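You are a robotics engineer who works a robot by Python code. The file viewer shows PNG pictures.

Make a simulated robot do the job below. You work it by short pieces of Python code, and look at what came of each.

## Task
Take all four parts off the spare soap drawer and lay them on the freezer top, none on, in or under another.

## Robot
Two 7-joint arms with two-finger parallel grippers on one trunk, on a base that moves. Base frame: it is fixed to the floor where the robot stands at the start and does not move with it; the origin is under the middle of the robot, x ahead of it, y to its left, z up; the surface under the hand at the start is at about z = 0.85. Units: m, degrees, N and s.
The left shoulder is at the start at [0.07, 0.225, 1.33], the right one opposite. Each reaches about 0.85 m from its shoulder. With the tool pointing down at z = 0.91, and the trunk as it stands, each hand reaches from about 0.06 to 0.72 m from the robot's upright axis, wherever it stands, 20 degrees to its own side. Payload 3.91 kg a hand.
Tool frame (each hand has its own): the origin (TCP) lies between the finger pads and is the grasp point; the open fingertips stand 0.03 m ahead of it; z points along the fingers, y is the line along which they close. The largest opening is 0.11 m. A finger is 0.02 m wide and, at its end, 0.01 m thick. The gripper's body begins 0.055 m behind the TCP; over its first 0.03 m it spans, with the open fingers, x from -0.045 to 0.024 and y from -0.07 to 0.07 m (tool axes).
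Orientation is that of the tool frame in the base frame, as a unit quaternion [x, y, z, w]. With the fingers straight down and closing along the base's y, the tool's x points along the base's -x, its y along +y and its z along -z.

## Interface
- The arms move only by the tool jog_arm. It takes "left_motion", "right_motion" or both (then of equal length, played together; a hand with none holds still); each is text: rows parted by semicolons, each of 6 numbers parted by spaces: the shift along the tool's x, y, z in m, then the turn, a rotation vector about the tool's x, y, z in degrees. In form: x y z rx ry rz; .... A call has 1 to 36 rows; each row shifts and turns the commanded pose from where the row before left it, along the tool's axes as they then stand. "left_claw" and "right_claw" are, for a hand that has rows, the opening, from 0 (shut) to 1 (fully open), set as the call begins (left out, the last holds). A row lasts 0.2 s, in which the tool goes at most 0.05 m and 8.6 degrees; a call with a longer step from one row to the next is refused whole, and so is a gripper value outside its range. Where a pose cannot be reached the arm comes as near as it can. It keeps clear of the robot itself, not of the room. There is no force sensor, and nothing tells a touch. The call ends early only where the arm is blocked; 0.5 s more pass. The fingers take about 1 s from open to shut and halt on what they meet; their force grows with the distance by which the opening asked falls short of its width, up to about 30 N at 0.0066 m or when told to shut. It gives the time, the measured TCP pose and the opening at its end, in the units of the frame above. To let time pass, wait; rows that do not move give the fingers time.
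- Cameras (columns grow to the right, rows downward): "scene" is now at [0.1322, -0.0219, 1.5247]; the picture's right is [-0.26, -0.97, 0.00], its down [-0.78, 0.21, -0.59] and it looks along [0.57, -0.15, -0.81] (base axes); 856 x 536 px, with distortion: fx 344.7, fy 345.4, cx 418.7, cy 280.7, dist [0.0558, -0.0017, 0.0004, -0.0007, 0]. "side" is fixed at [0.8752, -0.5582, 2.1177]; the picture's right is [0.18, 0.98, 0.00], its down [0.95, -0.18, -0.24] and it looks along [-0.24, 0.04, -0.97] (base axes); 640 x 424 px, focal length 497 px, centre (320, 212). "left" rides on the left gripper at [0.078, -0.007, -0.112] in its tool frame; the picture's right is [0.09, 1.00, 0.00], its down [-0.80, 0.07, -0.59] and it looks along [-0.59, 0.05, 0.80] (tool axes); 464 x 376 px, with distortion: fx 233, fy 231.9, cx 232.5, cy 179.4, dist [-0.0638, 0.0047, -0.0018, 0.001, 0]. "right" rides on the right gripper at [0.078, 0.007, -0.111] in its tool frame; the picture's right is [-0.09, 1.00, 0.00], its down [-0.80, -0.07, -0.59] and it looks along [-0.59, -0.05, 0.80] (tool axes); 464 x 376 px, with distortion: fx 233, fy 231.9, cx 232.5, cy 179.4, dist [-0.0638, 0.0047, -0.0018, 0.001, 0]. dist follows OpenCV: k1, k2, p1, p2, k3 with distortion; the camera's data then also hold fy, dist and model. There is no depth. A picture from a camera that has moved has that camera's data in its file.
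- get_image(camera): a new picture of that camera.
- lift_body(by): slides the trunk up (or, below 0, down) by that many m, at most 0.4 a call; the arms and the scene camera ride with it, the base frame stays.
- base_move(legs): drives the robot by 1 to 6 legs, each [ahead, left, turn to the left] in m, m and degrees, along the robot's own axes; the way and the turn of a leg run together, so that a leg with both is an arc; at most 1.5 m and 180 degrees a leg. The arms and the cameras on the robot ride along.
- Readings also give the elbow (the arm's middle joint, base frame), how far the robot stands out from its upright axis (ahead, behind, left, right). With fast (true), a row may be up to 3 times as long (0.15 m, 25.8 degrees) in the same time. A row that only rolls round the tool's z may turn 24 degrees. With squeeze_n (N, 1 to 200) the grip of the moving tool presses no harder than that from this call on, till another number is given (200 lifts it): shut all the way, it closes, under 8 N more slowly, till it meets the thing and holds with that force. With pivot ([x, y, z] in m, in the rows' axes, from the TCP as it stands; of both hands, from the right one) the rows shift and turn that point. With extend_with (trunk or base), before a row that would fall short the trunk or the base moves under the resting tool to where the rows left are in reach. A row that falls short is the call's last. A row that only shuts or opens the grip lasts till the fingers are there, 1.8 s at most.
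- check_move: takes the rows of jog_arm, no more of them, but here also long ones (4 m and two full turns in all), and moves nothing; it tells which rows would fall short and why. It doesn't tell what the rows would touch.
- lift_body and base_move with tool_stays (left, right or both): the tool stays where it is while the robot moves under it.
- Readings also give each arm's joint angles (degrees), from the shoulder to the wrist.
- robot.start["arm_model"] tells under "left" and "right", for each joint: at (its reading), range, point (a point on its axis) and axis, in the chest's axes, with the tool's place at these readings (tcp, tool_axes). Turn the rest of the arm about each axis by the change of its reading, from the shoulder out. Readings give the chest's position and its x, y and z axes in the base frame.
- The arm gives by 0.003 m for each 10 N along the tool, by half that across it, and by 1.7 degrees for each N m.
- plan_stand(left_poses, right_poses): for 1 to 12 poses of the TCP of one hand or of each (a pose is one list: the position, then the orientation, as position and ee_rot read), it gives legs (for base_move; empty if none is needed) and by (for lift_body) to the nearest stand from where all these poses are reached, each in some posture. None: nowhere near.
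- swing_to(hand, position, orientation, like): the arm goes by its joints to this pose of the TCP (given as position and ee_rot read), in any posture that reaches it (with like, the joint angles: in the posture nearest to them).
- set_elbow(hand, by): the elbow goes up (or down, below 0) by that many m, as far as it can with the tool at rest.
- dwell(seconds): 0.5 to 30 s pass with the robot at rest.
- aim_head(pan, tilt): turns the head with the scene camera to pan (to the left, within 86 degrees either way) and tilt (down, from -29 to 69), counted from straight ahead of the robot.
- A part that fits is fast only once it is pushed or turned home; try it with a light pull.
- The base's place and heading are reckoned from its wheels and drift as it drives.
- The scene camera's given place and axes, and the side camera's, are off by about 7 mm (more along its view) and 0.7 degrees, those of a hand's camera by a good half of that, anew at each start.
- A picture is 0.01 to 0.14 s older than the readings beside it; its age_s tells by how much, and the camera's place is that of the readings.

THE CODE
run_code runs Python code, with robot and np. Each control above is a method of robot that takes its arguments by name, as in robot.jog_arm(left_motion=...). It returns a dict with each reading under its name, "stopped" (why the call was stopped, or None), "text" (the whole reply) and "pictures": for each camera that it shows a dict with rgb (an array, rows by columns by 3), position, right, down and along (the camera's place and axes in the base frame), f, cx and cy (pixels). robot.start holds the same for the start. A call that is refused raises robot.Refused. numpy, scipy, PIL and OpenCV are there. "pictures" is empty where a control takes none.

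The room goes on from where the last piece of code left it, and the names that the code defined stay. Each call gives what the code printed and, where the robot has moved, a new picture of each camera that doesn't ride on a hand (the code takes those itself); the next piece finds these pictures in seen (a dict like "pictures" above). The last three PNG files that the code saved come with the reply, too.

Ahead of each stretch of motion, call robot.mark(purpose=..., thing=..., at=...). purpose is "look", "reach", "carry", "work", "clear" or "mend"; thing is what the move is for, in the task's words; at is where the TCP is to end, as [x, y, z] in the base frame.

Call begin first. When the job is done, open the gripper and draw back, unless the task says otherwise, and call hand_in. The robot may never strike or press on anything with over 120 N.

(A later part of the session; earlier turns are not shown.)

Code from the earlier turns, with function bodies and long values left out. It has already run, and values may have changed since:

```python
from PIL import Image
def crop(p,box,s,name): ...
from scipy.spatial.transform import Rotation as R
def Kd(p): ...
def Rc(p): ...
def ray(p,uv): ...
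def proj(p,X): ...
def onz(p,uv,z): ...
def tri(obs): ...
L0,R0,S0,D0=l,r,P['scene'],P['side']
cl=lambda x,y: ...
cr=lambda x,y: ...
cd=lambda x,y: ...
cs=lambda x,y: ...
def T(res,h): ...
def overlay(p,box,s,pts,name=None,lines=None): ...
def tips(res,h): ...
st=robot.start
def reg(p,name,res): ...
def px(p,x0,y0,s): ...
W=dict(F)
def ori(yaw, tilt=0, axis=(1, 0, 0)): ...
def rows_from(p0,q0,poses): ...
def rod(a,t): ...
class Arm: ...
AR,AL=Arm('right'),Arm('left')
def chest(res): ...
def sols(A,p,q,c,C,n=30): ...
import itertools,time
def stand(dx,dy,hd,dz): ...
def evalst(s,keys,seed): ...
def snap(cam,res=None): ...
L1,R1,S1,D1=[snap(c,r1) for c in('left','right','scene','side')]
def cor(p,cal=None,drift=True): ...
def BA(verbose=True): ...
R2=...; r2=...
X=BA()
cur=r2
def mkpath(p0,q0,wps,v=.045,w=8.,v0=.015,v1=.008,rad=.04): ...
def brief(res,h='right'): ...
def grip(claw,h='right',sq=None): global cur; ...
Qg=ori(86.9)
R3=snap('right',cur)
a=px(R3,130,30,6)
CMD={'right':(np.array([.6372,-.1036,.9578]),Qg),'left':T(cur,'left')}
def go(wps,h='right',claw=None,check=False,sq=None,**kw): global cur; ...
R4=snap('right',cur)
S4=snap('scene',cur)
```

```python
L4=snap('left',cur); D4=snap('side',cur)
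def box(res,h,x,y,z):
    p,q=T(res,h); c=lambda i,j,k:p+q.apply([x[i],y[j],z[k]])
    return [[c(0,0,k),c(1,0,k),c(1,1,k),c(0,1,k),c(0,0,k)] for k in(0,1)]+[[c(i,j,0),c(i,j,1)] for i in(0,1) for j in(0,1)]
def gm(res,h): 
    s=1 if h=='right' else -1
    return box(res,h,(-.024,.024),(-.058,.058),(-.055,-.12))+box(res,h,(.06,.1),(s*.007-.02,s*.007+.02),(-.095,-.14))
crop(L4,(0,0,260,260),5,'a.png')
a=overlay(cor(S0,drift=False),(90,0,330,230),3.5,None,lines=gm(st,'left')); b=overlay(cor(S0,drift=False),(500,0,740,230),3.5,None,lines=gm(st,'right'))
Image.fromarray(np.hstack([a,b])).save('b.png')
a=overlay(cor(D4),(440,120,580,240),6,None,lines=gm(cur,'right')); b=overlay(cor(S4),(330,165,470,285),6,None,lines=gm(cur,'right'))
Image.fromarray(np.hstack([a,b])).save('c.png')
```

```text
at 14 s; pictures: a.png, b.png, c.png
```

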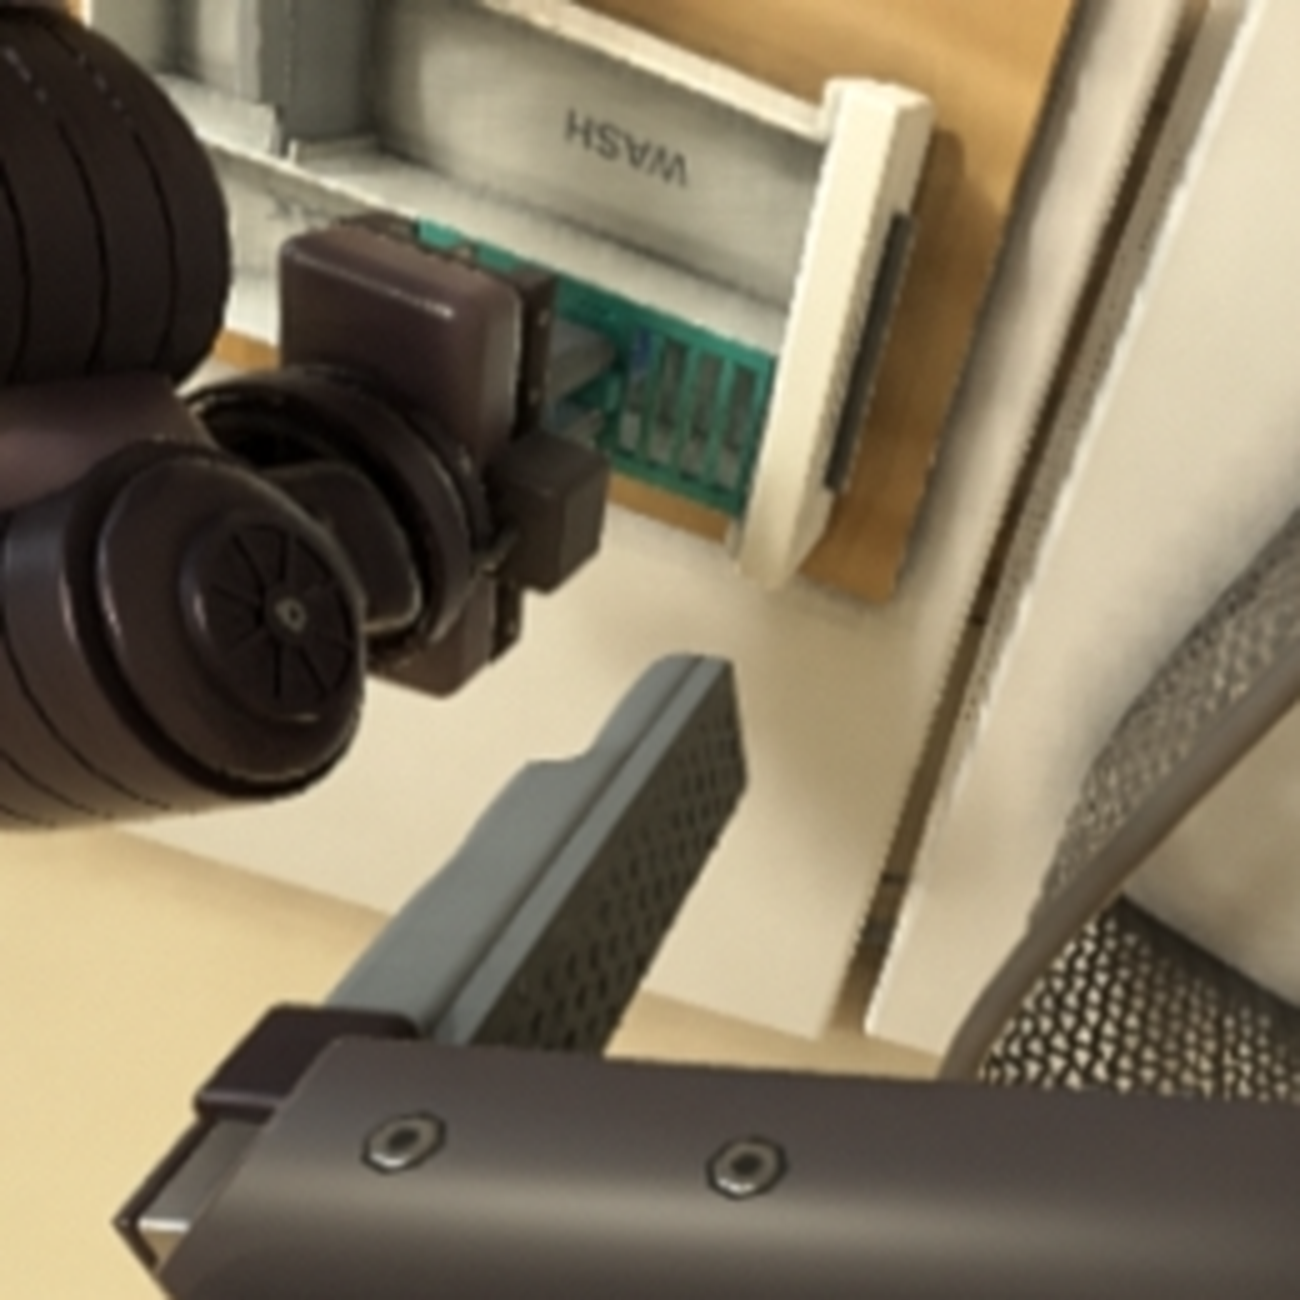

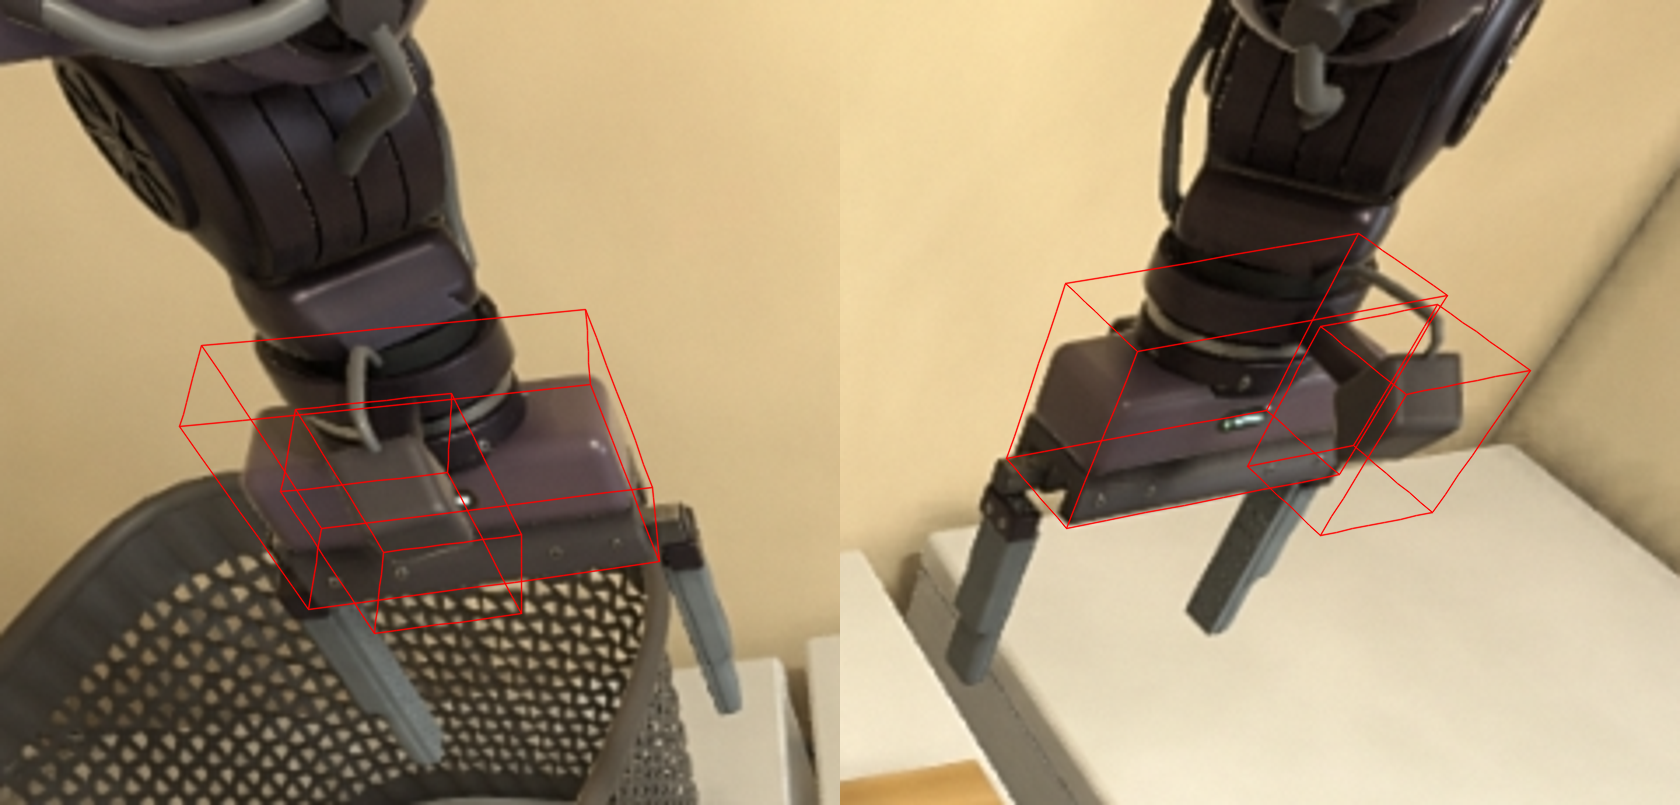

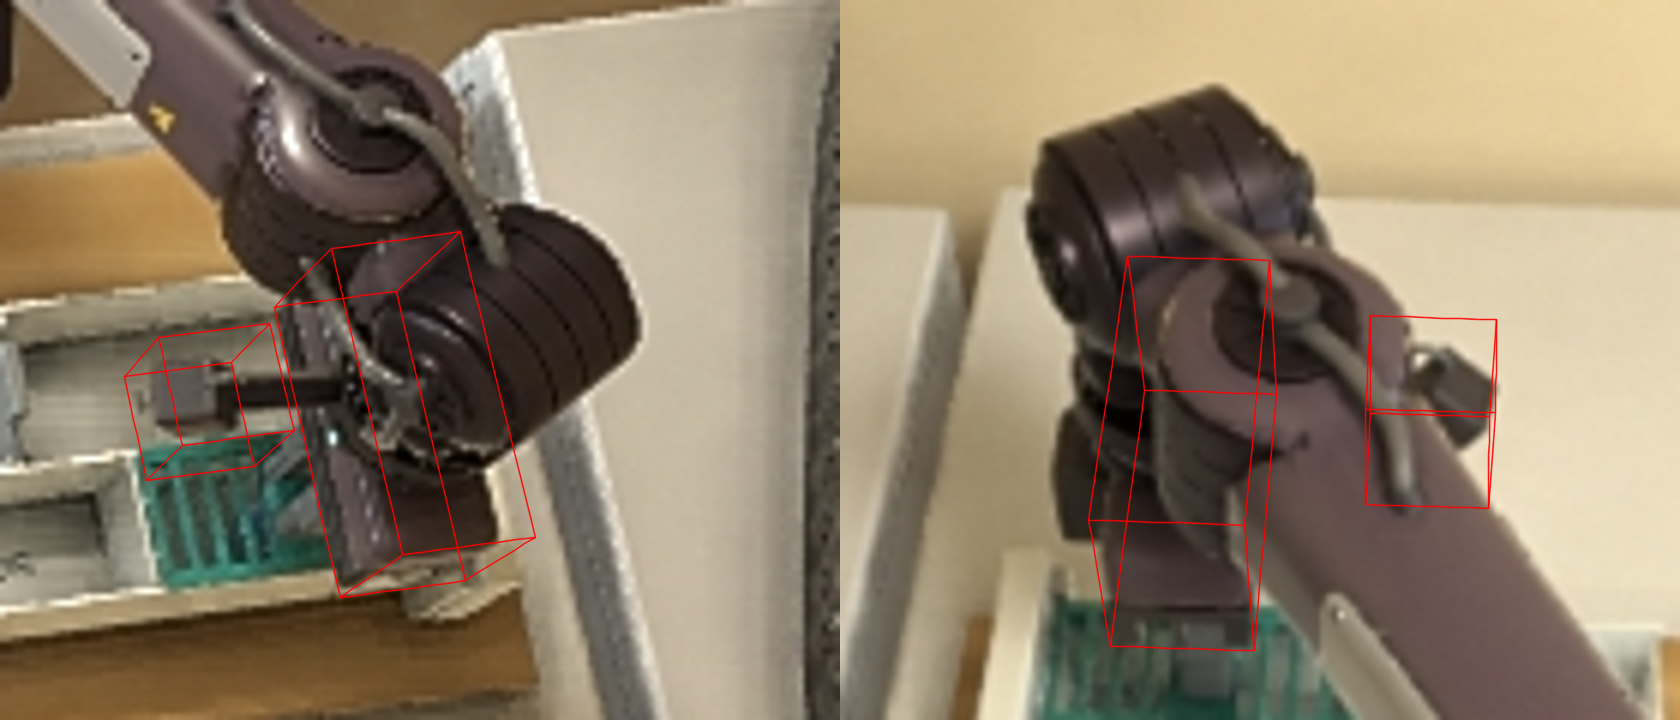

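```python
W['gtab'].pop(); W['g_corner_near_back'].pop(); W['g_corner_far_back'].pop()
def gboxes(h,w):
    s=.007 if h=='right' else -.007; a=w/2
    B=[((-.023,.023),(-max(.056,a+.016),max(.056,a+.016)),(-.10,-.055)),((-.046,-.02),(-.017,.017),(-.115,-.068)),((.066,.10),(s-.014,s+.014),(-.137,-.103)),((.02,.07),(s-.006,s+.006),(-.135,-.11)),((-.034,.034),(-.034,.034),(-.16,-.10))]
    for g in(-1,1):
        B+=[((-.01,.01),tuple(sorted((g*a,g*(a+.01)))),(0,.03)),((-.011,.011),tuple(sorted((g*a,g*(a+.016)))),(-.055,.003))]
    return [np.array(b) for b in B]
def boxpts(b,d=.008):
    g=[np.linspace(l,u,max(2,int((u-l)/d)+1)) for l,u in b]; Pn=np.stack(np.meshgrid(*g,indexing='ij'),-1).reshape(-1,3)
    return Pn[((Pn==b[:,0])|(Pn==b[:,1])).any(1)]
def sdbox(Pn,b):
    q=np.abs(Pn-b.mean(1))-(b[:,1]-b[:,0])/2; return np.linalg.norm(np.maximum(q,0),axis=1)+np.minimum(q.max(1),0)
def sdcap(Pn,a,b,r):
    d=b-a; t=np.clip((Pn-a)@d/(d@d+1e-12),0,1); return np.linalg.norm(Pn-a-t[:,None]*d,axis=1)-r
class Body:
    def __init__(s,h,p,q,w,qj=None):
        s.p=np.array(p);s.q=q;s.B=gboxes(h,w); s.parts=[s.p+q.apply(boxpts(b)) for b in s.B]; s.pts=np.vstack(s.parts); s.caps=[]
        if qj is not None:
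            c,C=chest(cur); x,M,Pp,A=(AR if h=='right' else AL).fk(qj); Pp=Pp@C.T+c; A=A@C.T
            s.caps=[(Pp[1],Pp[3],.05),(Pp[3],Pp[3],.062),(Pp[3],Pp[4],.04),(Pp[4]-.015*A[4],Pp[4]+.015*A[4],.046),(Pp[5]-.012*A[5],Pp[5]+.012*A[5],.048)]
    def sd(s,Pn):
        Lp=s.q.inv().apply(Pn-s.p); return np.min([sdbox(Lp,b) for b in s.B]+[sdcap(Pn,*c) for c in s.caps],0)
def clear(a,b):
    d=min(a.sd(b.pts).min(),b.sd(a.pts).min())
    for u,v,r in a.caps:
        for c in b.caps: d=min(d,sdcap(np.linspace(u,v,12),*c).min()-r)
    return d
def IK(h,p,q,seed,**k):
    c,C=chest(cur); return (AR if h=='right' else AL).ik(C.T@(np.array(p)-c),C.T@q.as_matrix(),seed,**k)
seedR=cur['right_joint angles']
RB={}
for n,(p,q,w) in {'grille':([.637,-.103,.957],ori(87),.035),'capY':([.637,-.102,.922],ori(-3),.045),'capYflip':([.637,-.102,.922],ori(177),.045),'capX':([.637,-.102,.922],ori(87),.032),'divY':([.568,-.204,.95],ori(-3),.02),'divX':([.568,-.222,.95],ori(87,35),.045),'panel':([.607,-.026,.945],ori(-3),.04),'panelflip':([.607,-.026,.945],ori(177),.04)}.items():
    sd=np.array(seedR,float); 
    if 'flip' in n: sd[6]=-150
    qq,e,m,_=IK('right',p,q,sd); print(n,qq.round(0),round(e,4),round(m)); RB[n]=Body('right',p,q,w,qq)
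def holdpose(y,tilt,yaw,roll,over=.008):
    q=R.from_euler('z',yaw,degrees=True)*R.from_euler('y',-tilt,degrees=True)*R.from_quat([0,1,0,0])*R.from_euler('z',roll,degrees=True)
    cpt=np.array([.5975+(y+.274)*.054,y,.9205]); zt=q.apply([0,0,1]); up=np.array([0,0,1])-zt*zt[2]; up/=np.linalg.norm(up)
    return cpt+up*.01-zt*(.03-over),q
for tilt,yaw,roll in itertools.product([55,65,72],[-10,-25,-40],[0,180]):
    p,q=holdpose(-.178,tilt,yaw,roll); c,C=chest(cur)
    qq,e,m,_=IK('left',p,q,[20,30,-30,100,0,-40,0 if roll==0 else 170],it=40)
    b=Body('left',p,q,0,qq)
    print(tilt,yaw,roll,qq.round(0),round(e,3),round(m),'lowest',b.pts[:,2].min().round(3),{n:int(1000*clear(b,r)) for n,r in RB.items()})
```

```text
grille [ 30.  -8. -12.  64.  -2. -95. -57.] 0.0 15
capY [ 31. -10. -15.  57.  21. -89.  14.] 0.0 13
capYflip [ 42.  -2. -14.  44. -59. -81. -92.] 0.0 21
capX [ 31.  -7. -11.  58. -13. -90. -47.] 0.0 16
divY [  12.    3.  -16.   91.   27. -102.    6.] 0.0 13
divX [  15.  -23.   29.   92.   31. -103. -127.] 0.0103 0
panel [ 33. -14. -21.  55.  14. -91.  29.] 0.0 9
panelflip [ 44. -10. -17.  42. -57. -84. -87.] 0.0 13
55 -10 0 [ 23.   1. -68.  74.  23. -40.  29.] 0.0 24 lowest 0.916 {'grille': 16, 'capY': -7, 'capYflip': 21, 'capX': 10, 'divY': -12, 'divX': -2, 'panel': -3, 'panelflip': 33}
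55 -10 180 [ -2. -23. -31.  74.  20. -25. 158.] 0.0 0 lowest 0.916 {'grille': -6, 'capY': -20, 'capYflip': 14, 'capX': -26, 'divY': -12, 'divX': -2, 'panel': -7, 'panelflip': 11}
55 -25 0 [ 22.   6. -59.  77.   1. -33.  26.] 0.0 29 lowest 0.916 {'grille': 12, 'capY': 5, 'capYflip': 4, 'capX': -5, 'divY': -12, 'divX': 8, 'panel': -2, 'panelflip': 23}
55 -25 180 [ -1. -21. -21.  77.  -2. -33. 155.] 0.0 2 lowest 0.916 {'grille': -12, 'capY': -27, 'capYflip': 4, 'capX': -28, 'divY': -6, 'divX': 8, 'panel': -3, 'panelflip': 9}
55 -40 0 [ 25.   7. -53.  74. -19. -24.  25.] 0.0 30 lowest 0.916 {'grille': -1, 'capY': -14, 'capYflip': -7, 'capX': -18, 'divY': -12, 'divX': 6, 'panel': -8, 'panelflip': 4}
55 -40 180 [  4. -21. -11.  74. -24. -40. 153.] 0.0 2 lowest 0.916 {'grille': -14, 'capY': -42, 'capYflip': -7, 'capX': -30, 'divY': -1, 'divX': 6, 'panel': -5, 'panelflip': 4}
65 -10 0 [ 19.   1. -69.  71.  31. -26.  24.] 0.0 24 lowest 0.892 {'grille': 37, 'capY': 28, 'capYflip': 31, 'capX': 22, 'divY': -7, 'divX': -1, 'panel': 29, 'panelflip': 43}
65 -10 180 [ -5. -23. -28.  73.  12. -11. 158.] 0.0 0 lowest 0.917 {'grille': 11, 'capY': -9, 'capYflip': 31, 'capX': -3, 'divY': -7, 'divX': -1, 'panel': 25, 'panelflip': 30}
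65 -25 0 [ 18.   7. -60.  76.   8. -19.  22.] 0.0 30 lowest 0.892 {'grille': 27, 'capY': 13, 'capYflip': 16, 'capX': 5, 'divY': -5, 'divX': 8, 'panel': 26, 'panelflip': 26}
65 -25 180 [ -4. -20. -18.  76. -10. -20. 156.] 0.0 3 lowest 0.917 {'grille': 11, 'capY': -15, 'capYflip': 16, 'capX': -3, 'divY': -5, 'divX': 8, 'panel': 19, 'panelflip': 26}
65 -40 0 [ 21.   9. -52.  73. -14. -11.  20.] 0.0 32 lowest 0.892 {'grille': 7, 'capY': -2, 'capYflip': 3, 'capX': -8, 'divY': -1, 'divX': 6, 'panel': 3, 'panelflip': 7}
65 -40 180 [  3. -20.  -8.  71. -32. -27. 155.] 0.0 3 lowest 0.917 {'grille': 7, 'capY': -24, 'capYflip': 3, 'capX': -8, 'divY': -1, 'divX': 6, 'panel': 4, 'panelflip': 7}
72 -10 0 [ 16.  -0. -68.  68.  34. -15.  22.] 0.0 23 lowest 0.874 {'grille': 47, 'capY': 31, 'capYflip': 31, 'capX': 30, 'divY': -7, 'divX': 0, 'panel': 50, 'panelflip': 50}
72 -10 180 [ -6. -23. -25.  71.   7.  -1. 157.] 0.0 0 lowest 0.914 {'grille': 26, 'capY': 6, 'capYflip': 31, 'capX': 13, 'divY': -7, 'divX': 0, 'panel': 29, 'panelflip': 46}
72 -25 0 [ 16.   6. -60.  73.  12.  -9.  20.] 0.0 29 lowest 0.874 {'grille': 34, 'capY': 27, 'capYflip': 26, 'capX': 11, 'divY': -2, 'divX': 8, 'panel': 33, 'panelflip': 33}
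72 -25 180 [ -4. -20. -16.  73. -15. -10. 155.] 0.0 3 lowest 0.914 {'grille': 28, 'capY': 0, 'capYflip': 26, 'capX': 11, 'divY': -2, 'divX': 8, 'panel': 24, 'panelflip': 33}
72 -40 0 [ 19.   9. -52.  71. -11.  -2.  18.] 0.0 32 lowest 0.874 {'grille': 13, 'capY': 12, 'capYflip': 13, 'capX': -1, 'divY': 0, 'divX': 6, 'panel': 18, 'panelflip': 18}
72 -40 180 [  3. -19.  -6.  67. -37. -18. 154.] 0.0 4 lowest 0.914 {'grille': 13, 'capY': -8, 'capYflip': 13, 'capX': -1, 'divY': 0, 'divX': 6, 'panel': 7, 'panelflip': 18}
at 14 s; pictures: none, as the robot has not moved
```

```python
Ph,Qh=holdpose(-.178,67,-12,0); print(Ph,Qh.as_quat(),Qh.apply([0,0,1]))
def qL(tilt,yaw): return R.from_euler('z',yaw,degrees=True)*R.from_euler('y',-tilt,degrees=True)*R.from_quat([0,1,0,0])
CMD['left']=T(cur,'left')
wl=[([.49,.0,1.09],qL(42,0)),([.505,-.11,.995],qL(65,-12)),(Ph+[-.012,.002,.03],Qh),(Ph+[0,0,.012],Qh)]
ps=go(wl,h='left',check=True,rad=[.08,.04,.01])
qj=np.array(cur['left_joint angles']); Rb=Body('right',*T(cur,'right'),.011,cur['right_joint angles'])
for i,(p,q) in enumerate(ps):
    qj,e,m,Pp=IK('left',p,q,qj,it=14,cen=.1); b=Body('left',p,q,max(0,.11-.022*(i-1)) if i>1 else .11,qj); c,C=chest(cur)
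    print(i,p.round(3),qj.round(0),round(e,3),'clear',int(1000*clear(b,Rb)),'low',b.pts[:,2].min().round(3),'ymax',b.pts[:,1].max().round(3),'elbow',(C@Pp[3]+c).round(2))
```

```text
[ 0.5867 -0.1746  0.9383] [ 0.0872  0.8293 -0.0577  0.5489] [ 0.9004 -0.1914 -0.3907]
15 rows: every row is in reach
0 [0.561 0.074 1.239] [ 121.   17. -116.   78.  -79.   30.  147.] 0.0 clear 76 low 1.209 ymax 0.148 elbow [0.29 0.2  1.52]
1 [0.553 0.067 1.224] [ 120.   21. -114.   86.  -75.   23.  152.] 0.0 clear 67 low 1.192 ymax 0.14 elbow [0.28 0.22 1.51]
2 [0.541 0.053 1.197] [ 117.   25. -111.   97.  -71.   11.  157.] 0.0 clear 67 low 1.165 ymax 0.115 elbow [0.27 0.25 1.5 ]
3 [0.528 0.04  1.17 ] [ 112.   29. -109.  107.  -68.   -3.  160.] 0.0 clear 72 low 1.137 ymax 0.097 elbow [0.27 0.26 1.48]
4 [0.515 0.025 1.142] [ 107.   31. -108.  114.  -66.  -17.  161.] 0.0 clear 80 low 1.11 ymax 0.082 elbow [0.27 0.27 1.45]
5 [0.505 0.009 1.114] [  99.   32. -107.  118.  -63.  -33.  159.] 0.0 clear 71 low 1.084 ymax 0.065 elbow [0.28 0.28 1.41]
6 [ 0.498 -0.012  1.086] [  89.   33. -106.  120.  -56.  -48.  150.] 0.0 clear 67 low 1.057 ymax 0.046 elbow [0.28 0.28 1.37]
7 [ 0.496 -0.038  1.058] [  82.   33. -112.  119.  -31.  -60.  129.] 0.0 clear 58 low 1.031 ymax 0.025 elbow [0.27 0.28 1.33]
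8 [ 0.5  -0.07  1.03] [  85.   24. -129.  115.    2.  -63.  113.] 0.0 clear 52 low 1.003 ymax -0.001 elbow [0.3  0.25 1.34]
9 [ 0.508 -0.103  1.003] [  84.   11. -140.  106.   24.  -64.  104.] 0.0 clear 50 low 0.961 ymax -0.029 elbow [0.33 0.19 1.33]
10 [ 0.532 -0.134  0.985] [  76.    7. -137.   95.   30.  -61.   97.] 0.0 clear 48 low 0.936 ymax -0.058 elbow [0.33 0.17 1.29]
11 [ 0.559 -0.158  0.974] [  69.    6. -130.   86.   28.  -57.   91.] 0.0 clear 40 low 0.924 ymax -0.082 elbow [0.32 0.16 1.26]
12 [ 0.575 -0.171  0.967] [  63.    5. -124.   80.   29.  -53.   86.] 0.0 clear 33 low 0.915 ymax -0.096 elbow [0.31 0.15 1.23]
13 [ 0.582 -0.174  0.957] [  59.    5. -121.   76.   30.  -50.   81.] 0.0 clear 38 low 0.905 ymax -0.098 elbow [0.3  0.14 1.21]
14 [ 0.587 -0.175  0.95 ] [  56.    5. -117.   74.   31.  -47.   77.] 0.0 clear 41 low 0.898 ymax -0.099 elbow [0.29 0.14 1.2 ]
at 14 s; pictures: scene, side
```

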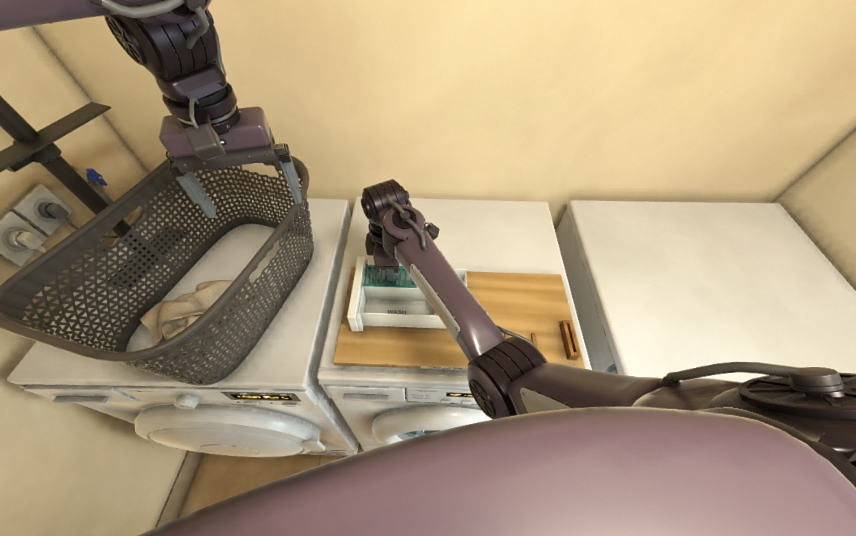

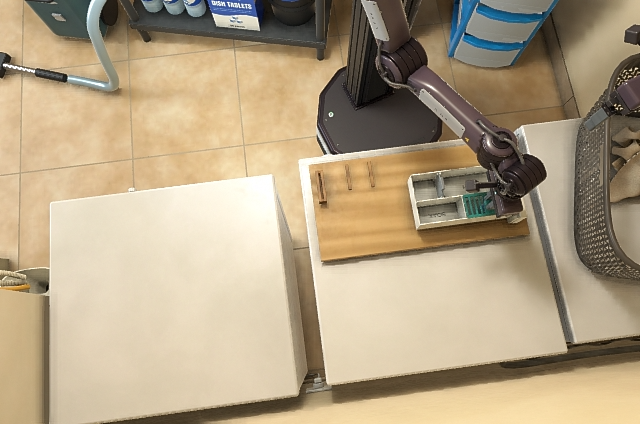

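```python
def go2(pl,pr,lclaw=None,rclaw=None,check=False,delay_l=0,delay_r=0):
    global cur
    pl=[CMD['left']]*delay_l+list(pl); pr=[CMD['right']]*delay_r+list(pr)
    n=max(len(pl),len(pr)); pl=pl+[pl[-1]]*(n-len(pl)); pr=pr+[pr[-1]]*(n-len(pr))
    a=dict(left_motion=rows_from(*CMD['left'],pl),right_motion=rows_from(*CMD['right'],pr))
    if check: print(n,robot.check_move(**a)['text']); return
    if lclaw is not None:a['left_claw']=lclaw
    if rclaw is not None:a['right_claw']=rclaw
    cur=robot.jog_arm(**a); CMD['left']=pl[-1]; CMD['right']=pr[-1]
    for h in('left','right'): brief(cur,h); print('   error mm',((T(cur,h)[0]-CMD[h][0])*1000).round(1),'deg',round(np.degrees((T(cur,h)[1].inv()*CMD[h][1]).magnitude()),2))
    extra=[x for x in cur['text'].split('\n') if x.split(':')[0] not in cur]
    if extra: print(extra)
robot.mark(purpose='reach',thing='spare soap drawer (hold it down)',at=Ph.round(3).tolist())
pr=mkpath(*CMD['right'],[([.6375,-.1036,.958],Qg)],v=.006,v0=.004,v1=.003)
go2(ps,pr,lclaw=0)
L5,R5,S5,D5=[snap(c,cur) for c in('left','right','scene','side')]
wall=[[[.5975,-.274,.9205],[.6037,-.16,.9205]]]
overlay(cor(R5),(130,0,464,220),4.5,[X['gtab'],X['g_corner_near_back'],X['g_corner_far_back']],'a.png',lines=tips(cur,'left'))
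overlay(cor(L5),(80,40,380,240),5,[X['g_corner_near_back'],X['divtab_far'],X['divtab_near']],'b.png',lines=tips(cur,'left')+wall)
overlay(cor(D5),(400,110,560,240),8,[X['g_corner_near_back'],X['divtab_far'],X['divtab_near']],'c.png',lines=tips(cur,'left')+wall)
```

```text
t 18.4 left [ 0.5841 -0.1746  0.951 ] z-axis [ 0.899 -0.187 -0.395] y-axis [0.204 0.979 0.001] w 0.0001 j [75.4, -7.4, -140.4, 76.7, 12.2, -57.5, 120.9] elbow [0.3425, 0.0934, 1.2939] stopped None
   error mm [-2.6  0.   0.7] deg 0.37
t 18.4 right [ 0.6378 -0.104   0.9594] z-axis [-0.003 -0.003 -1.   ] y-axis [-0.998  0.055  0.003] w 0.0111 j [30.2, -7.4, -13.2, 65.0, 2.6, -96.0, -59.8] elbow [0.3191, -0.2802, 1.1328] stopped None
   error mm [ 0.3 -0.4  1.4] deg 0.24
at 18 s; pictures: scene, side, a.png, b.png, c.png
```

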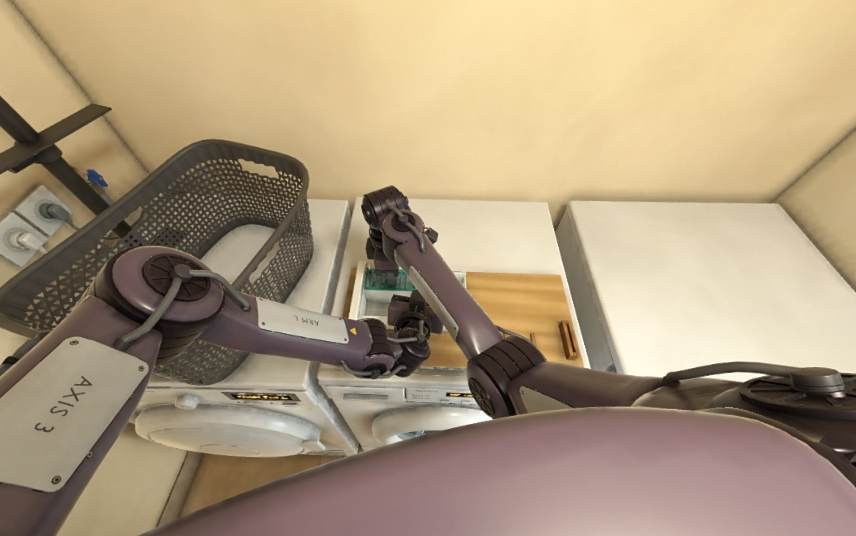

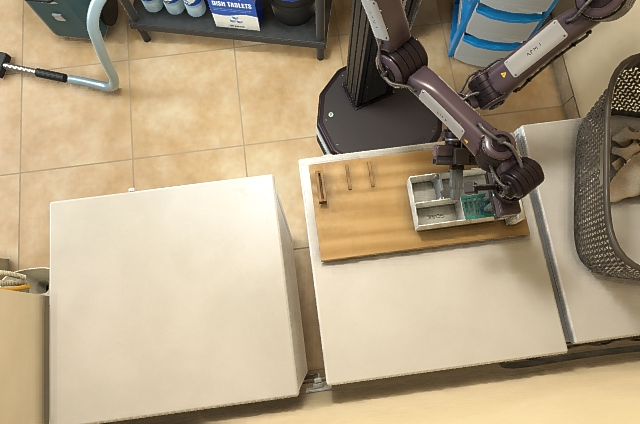

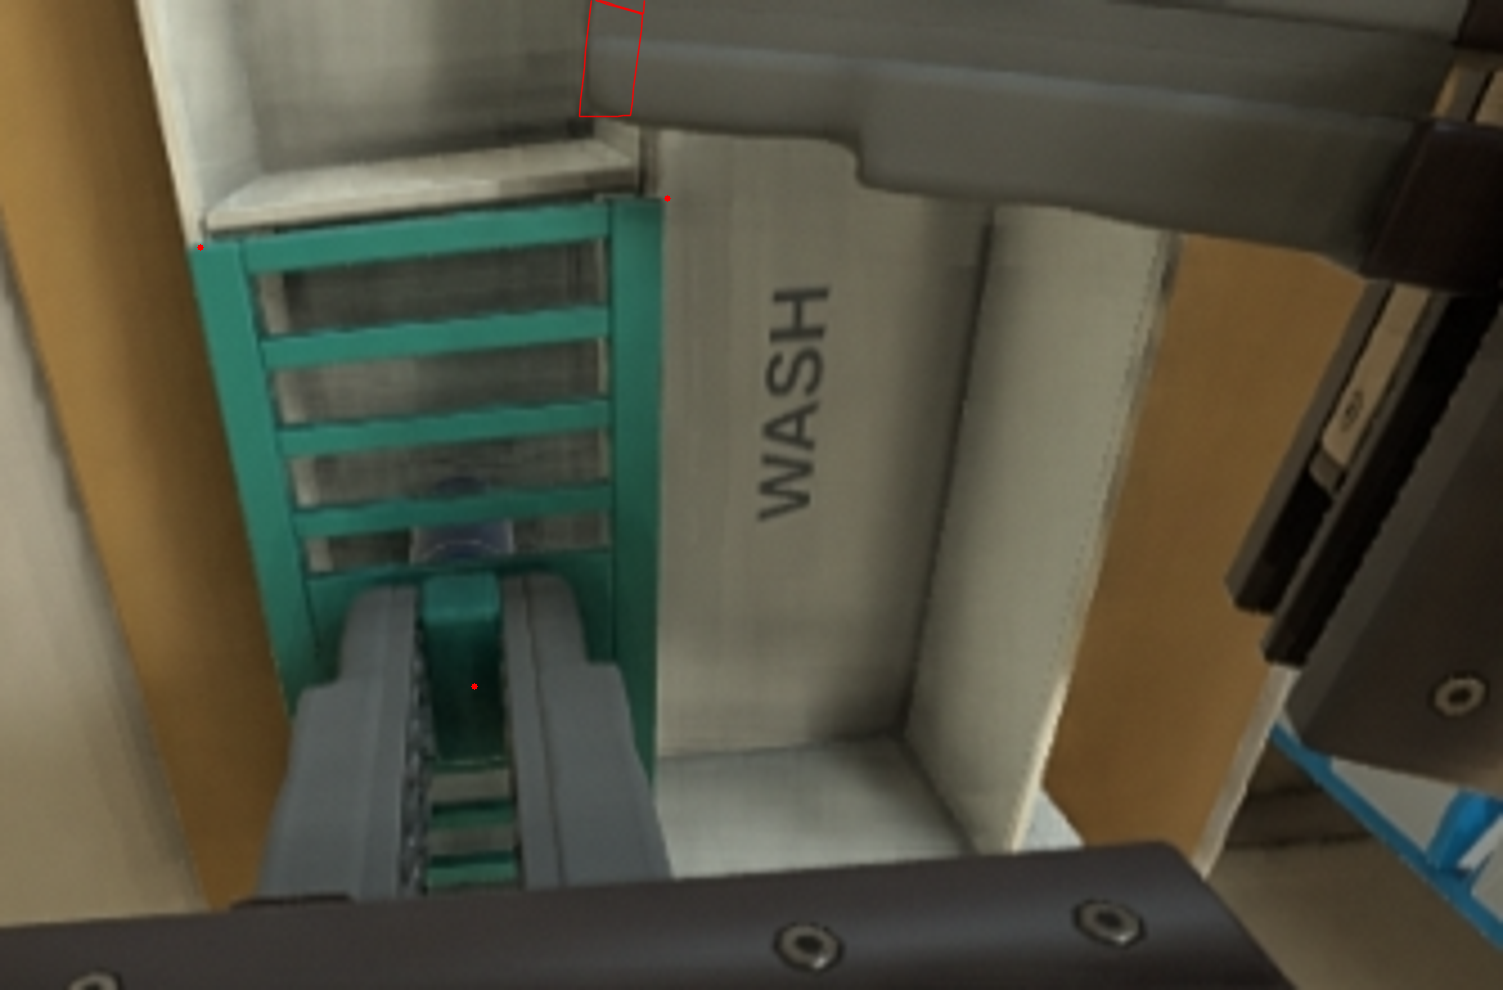

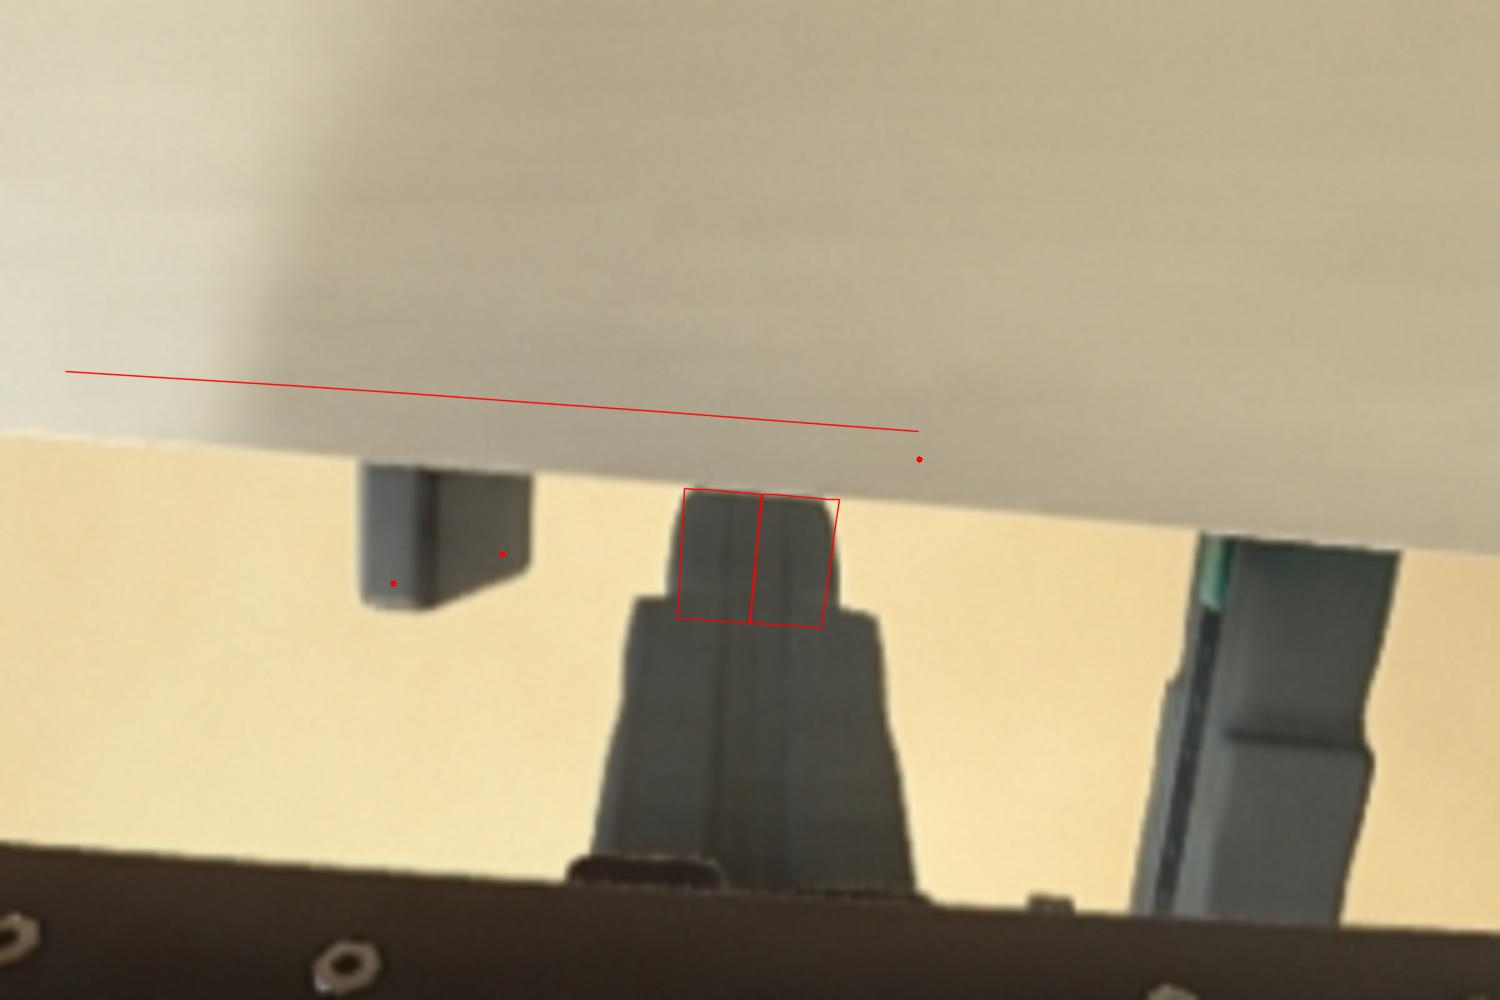

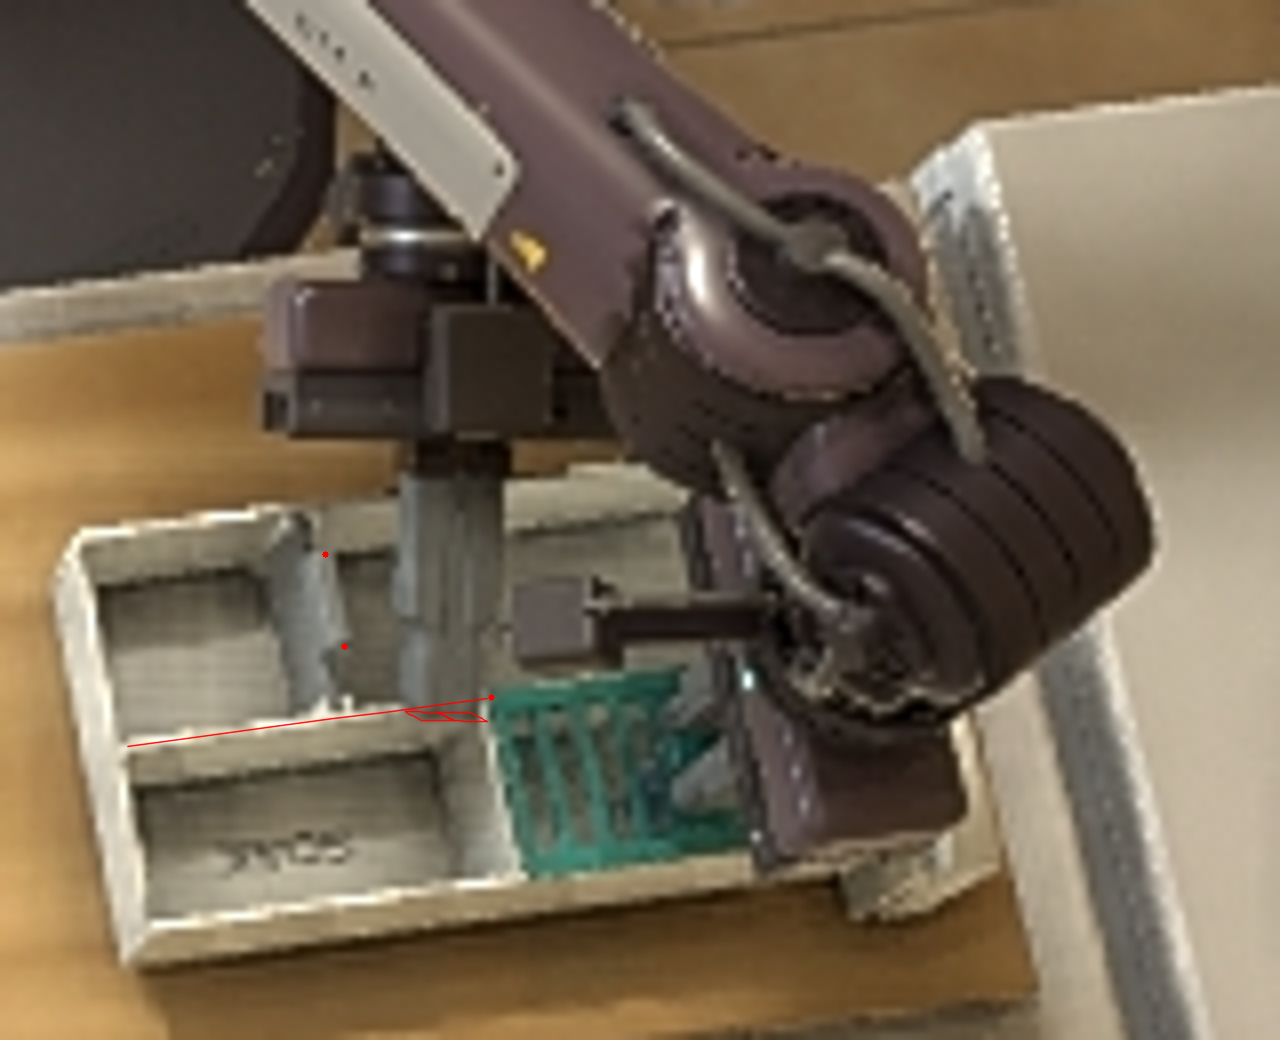

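```python
robot.mark(purpose='work',thing='spare soap drawer (hold it down)',at=[.589,-.176,.937])
go([([.5905,-.1758,.945],Qh),([.5905,-.1758,.9355],Qh)],h='left',v=.005,v0=.005,v1=.002,rad=.003)
brief(cur)
R6,D6=snap('right',cur),snap('side',cur)
overlay(cor(R6),(130,0,464,220),4.5,[X['gtab'],X['g_corner_near_back'],X['g_corner_far_back']],'a.png',lines=tips(cur,'left'))
```

```text
t 19.7 left [ 0.5891 -0.1774  0.945 ] z-axis [ 0.907 -0.187 -0.377] y-axis [ 0.199  0.98  -0.008] w 0.0001 j [70.0, -5.1, -137.1, 73.0, 19.7, -55.1, 110.2] elbow [0.333, 0.1038, 1.2662] stopped None
   error mm [-1.4 -1.6  9.5] deg 1.07
t 19.7 right [ 0.6378 -0.104   0.9594] z-axis [-0.003 -0.003 -1.   ] y-axis [-0.998  0.055  0.003] w 0.0111 j [30.5, -7.5, -13.1, 64.5, 2.6, -95.9, -59.8] elbow [0.3196, -0.2802, 1.1328] stopped None
at 20 s; pictures: scene, side, a.png
```

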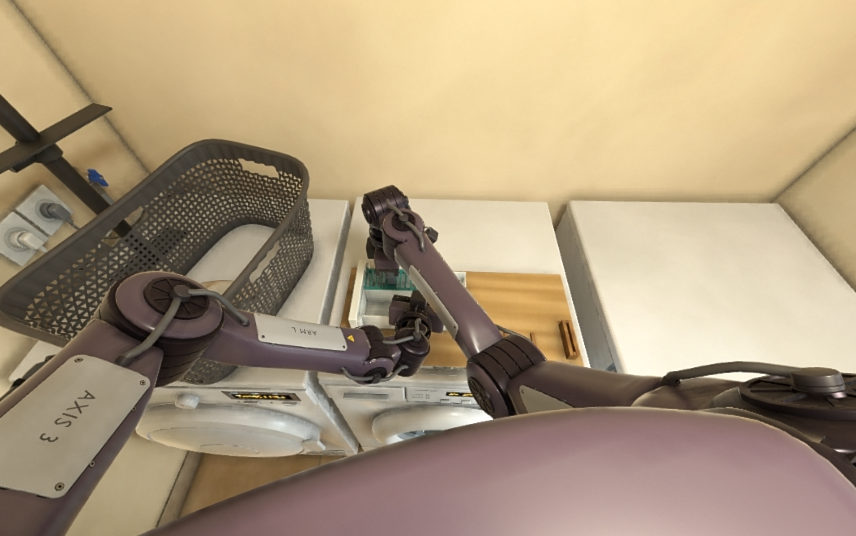

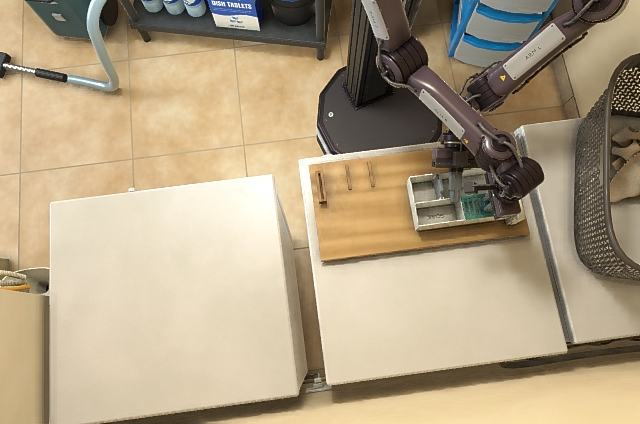

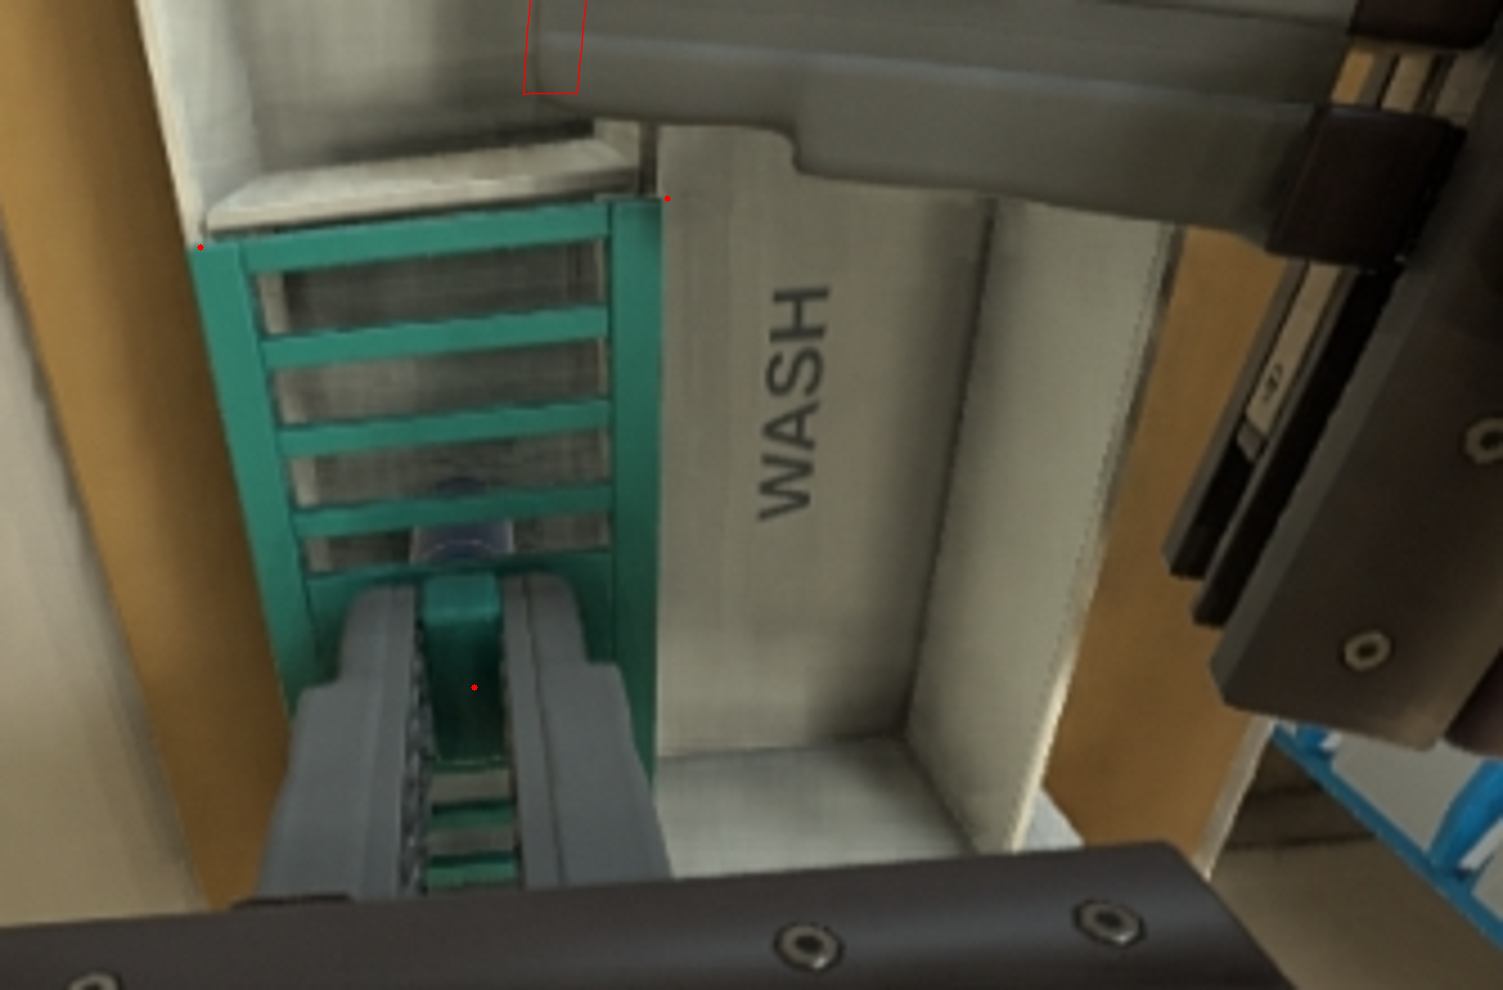

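```python
robot.mark(purpose='work',thing='green grille of the soap drawer',at=[.6375,-.1036,.985])
pl=[(np.array([.5905,-.1758,.9385]),Qh)]
pr=mkpath(*CMD['right'],[([.6378,-.1036,.985],Qg)],v=.006,v0=.003,v1=.006)
go2(pl,pr)
R7,L7,S7=snap('right',cur),snap('left',cur),snap('scene',cur)
overlay(cor(R7),(130,0,464,220),4.5,[X['gtab'],X['g_corner_near_back'],X['g_corner_far_back']],'a.png',lines=tips(cur,'left'))
overlay(cor(L7),(130,40,430,240),5,None,'b.png',lines=tips(cur,'right'))
```

```text
t 22.0 left [ 0.5895 -0.1768  0.9433] z-axis [ 0.904 -0.189 -0.383] y-axis [ 0.203  0.979 -0.003] w 0.0001 j [69.3, -4.4, -135.9, 72.9, 19.9, -54.5, 108.2] elbow [0.3328, 0.1039, 1.2626] stopped None
   error mm [-1.  -1.   4.8] deg 0.57
t 22.0 right [ 0.6377 -0.1046  0.9847] z-axis [-0.003  0.    -1.   ] y-axis [-0.998  0.055  0.003] w 0.0111 j [30.6, -7.5, -13.1, 68.4, 2.4, -99.7, -59.6] elbow [0.3236, -0.2772, 1.135] stopped None
   error mm [-0.1 -1.  -0.3] deg 0.17
at 22 s; pictures: scene, side, a.png, b.png
```

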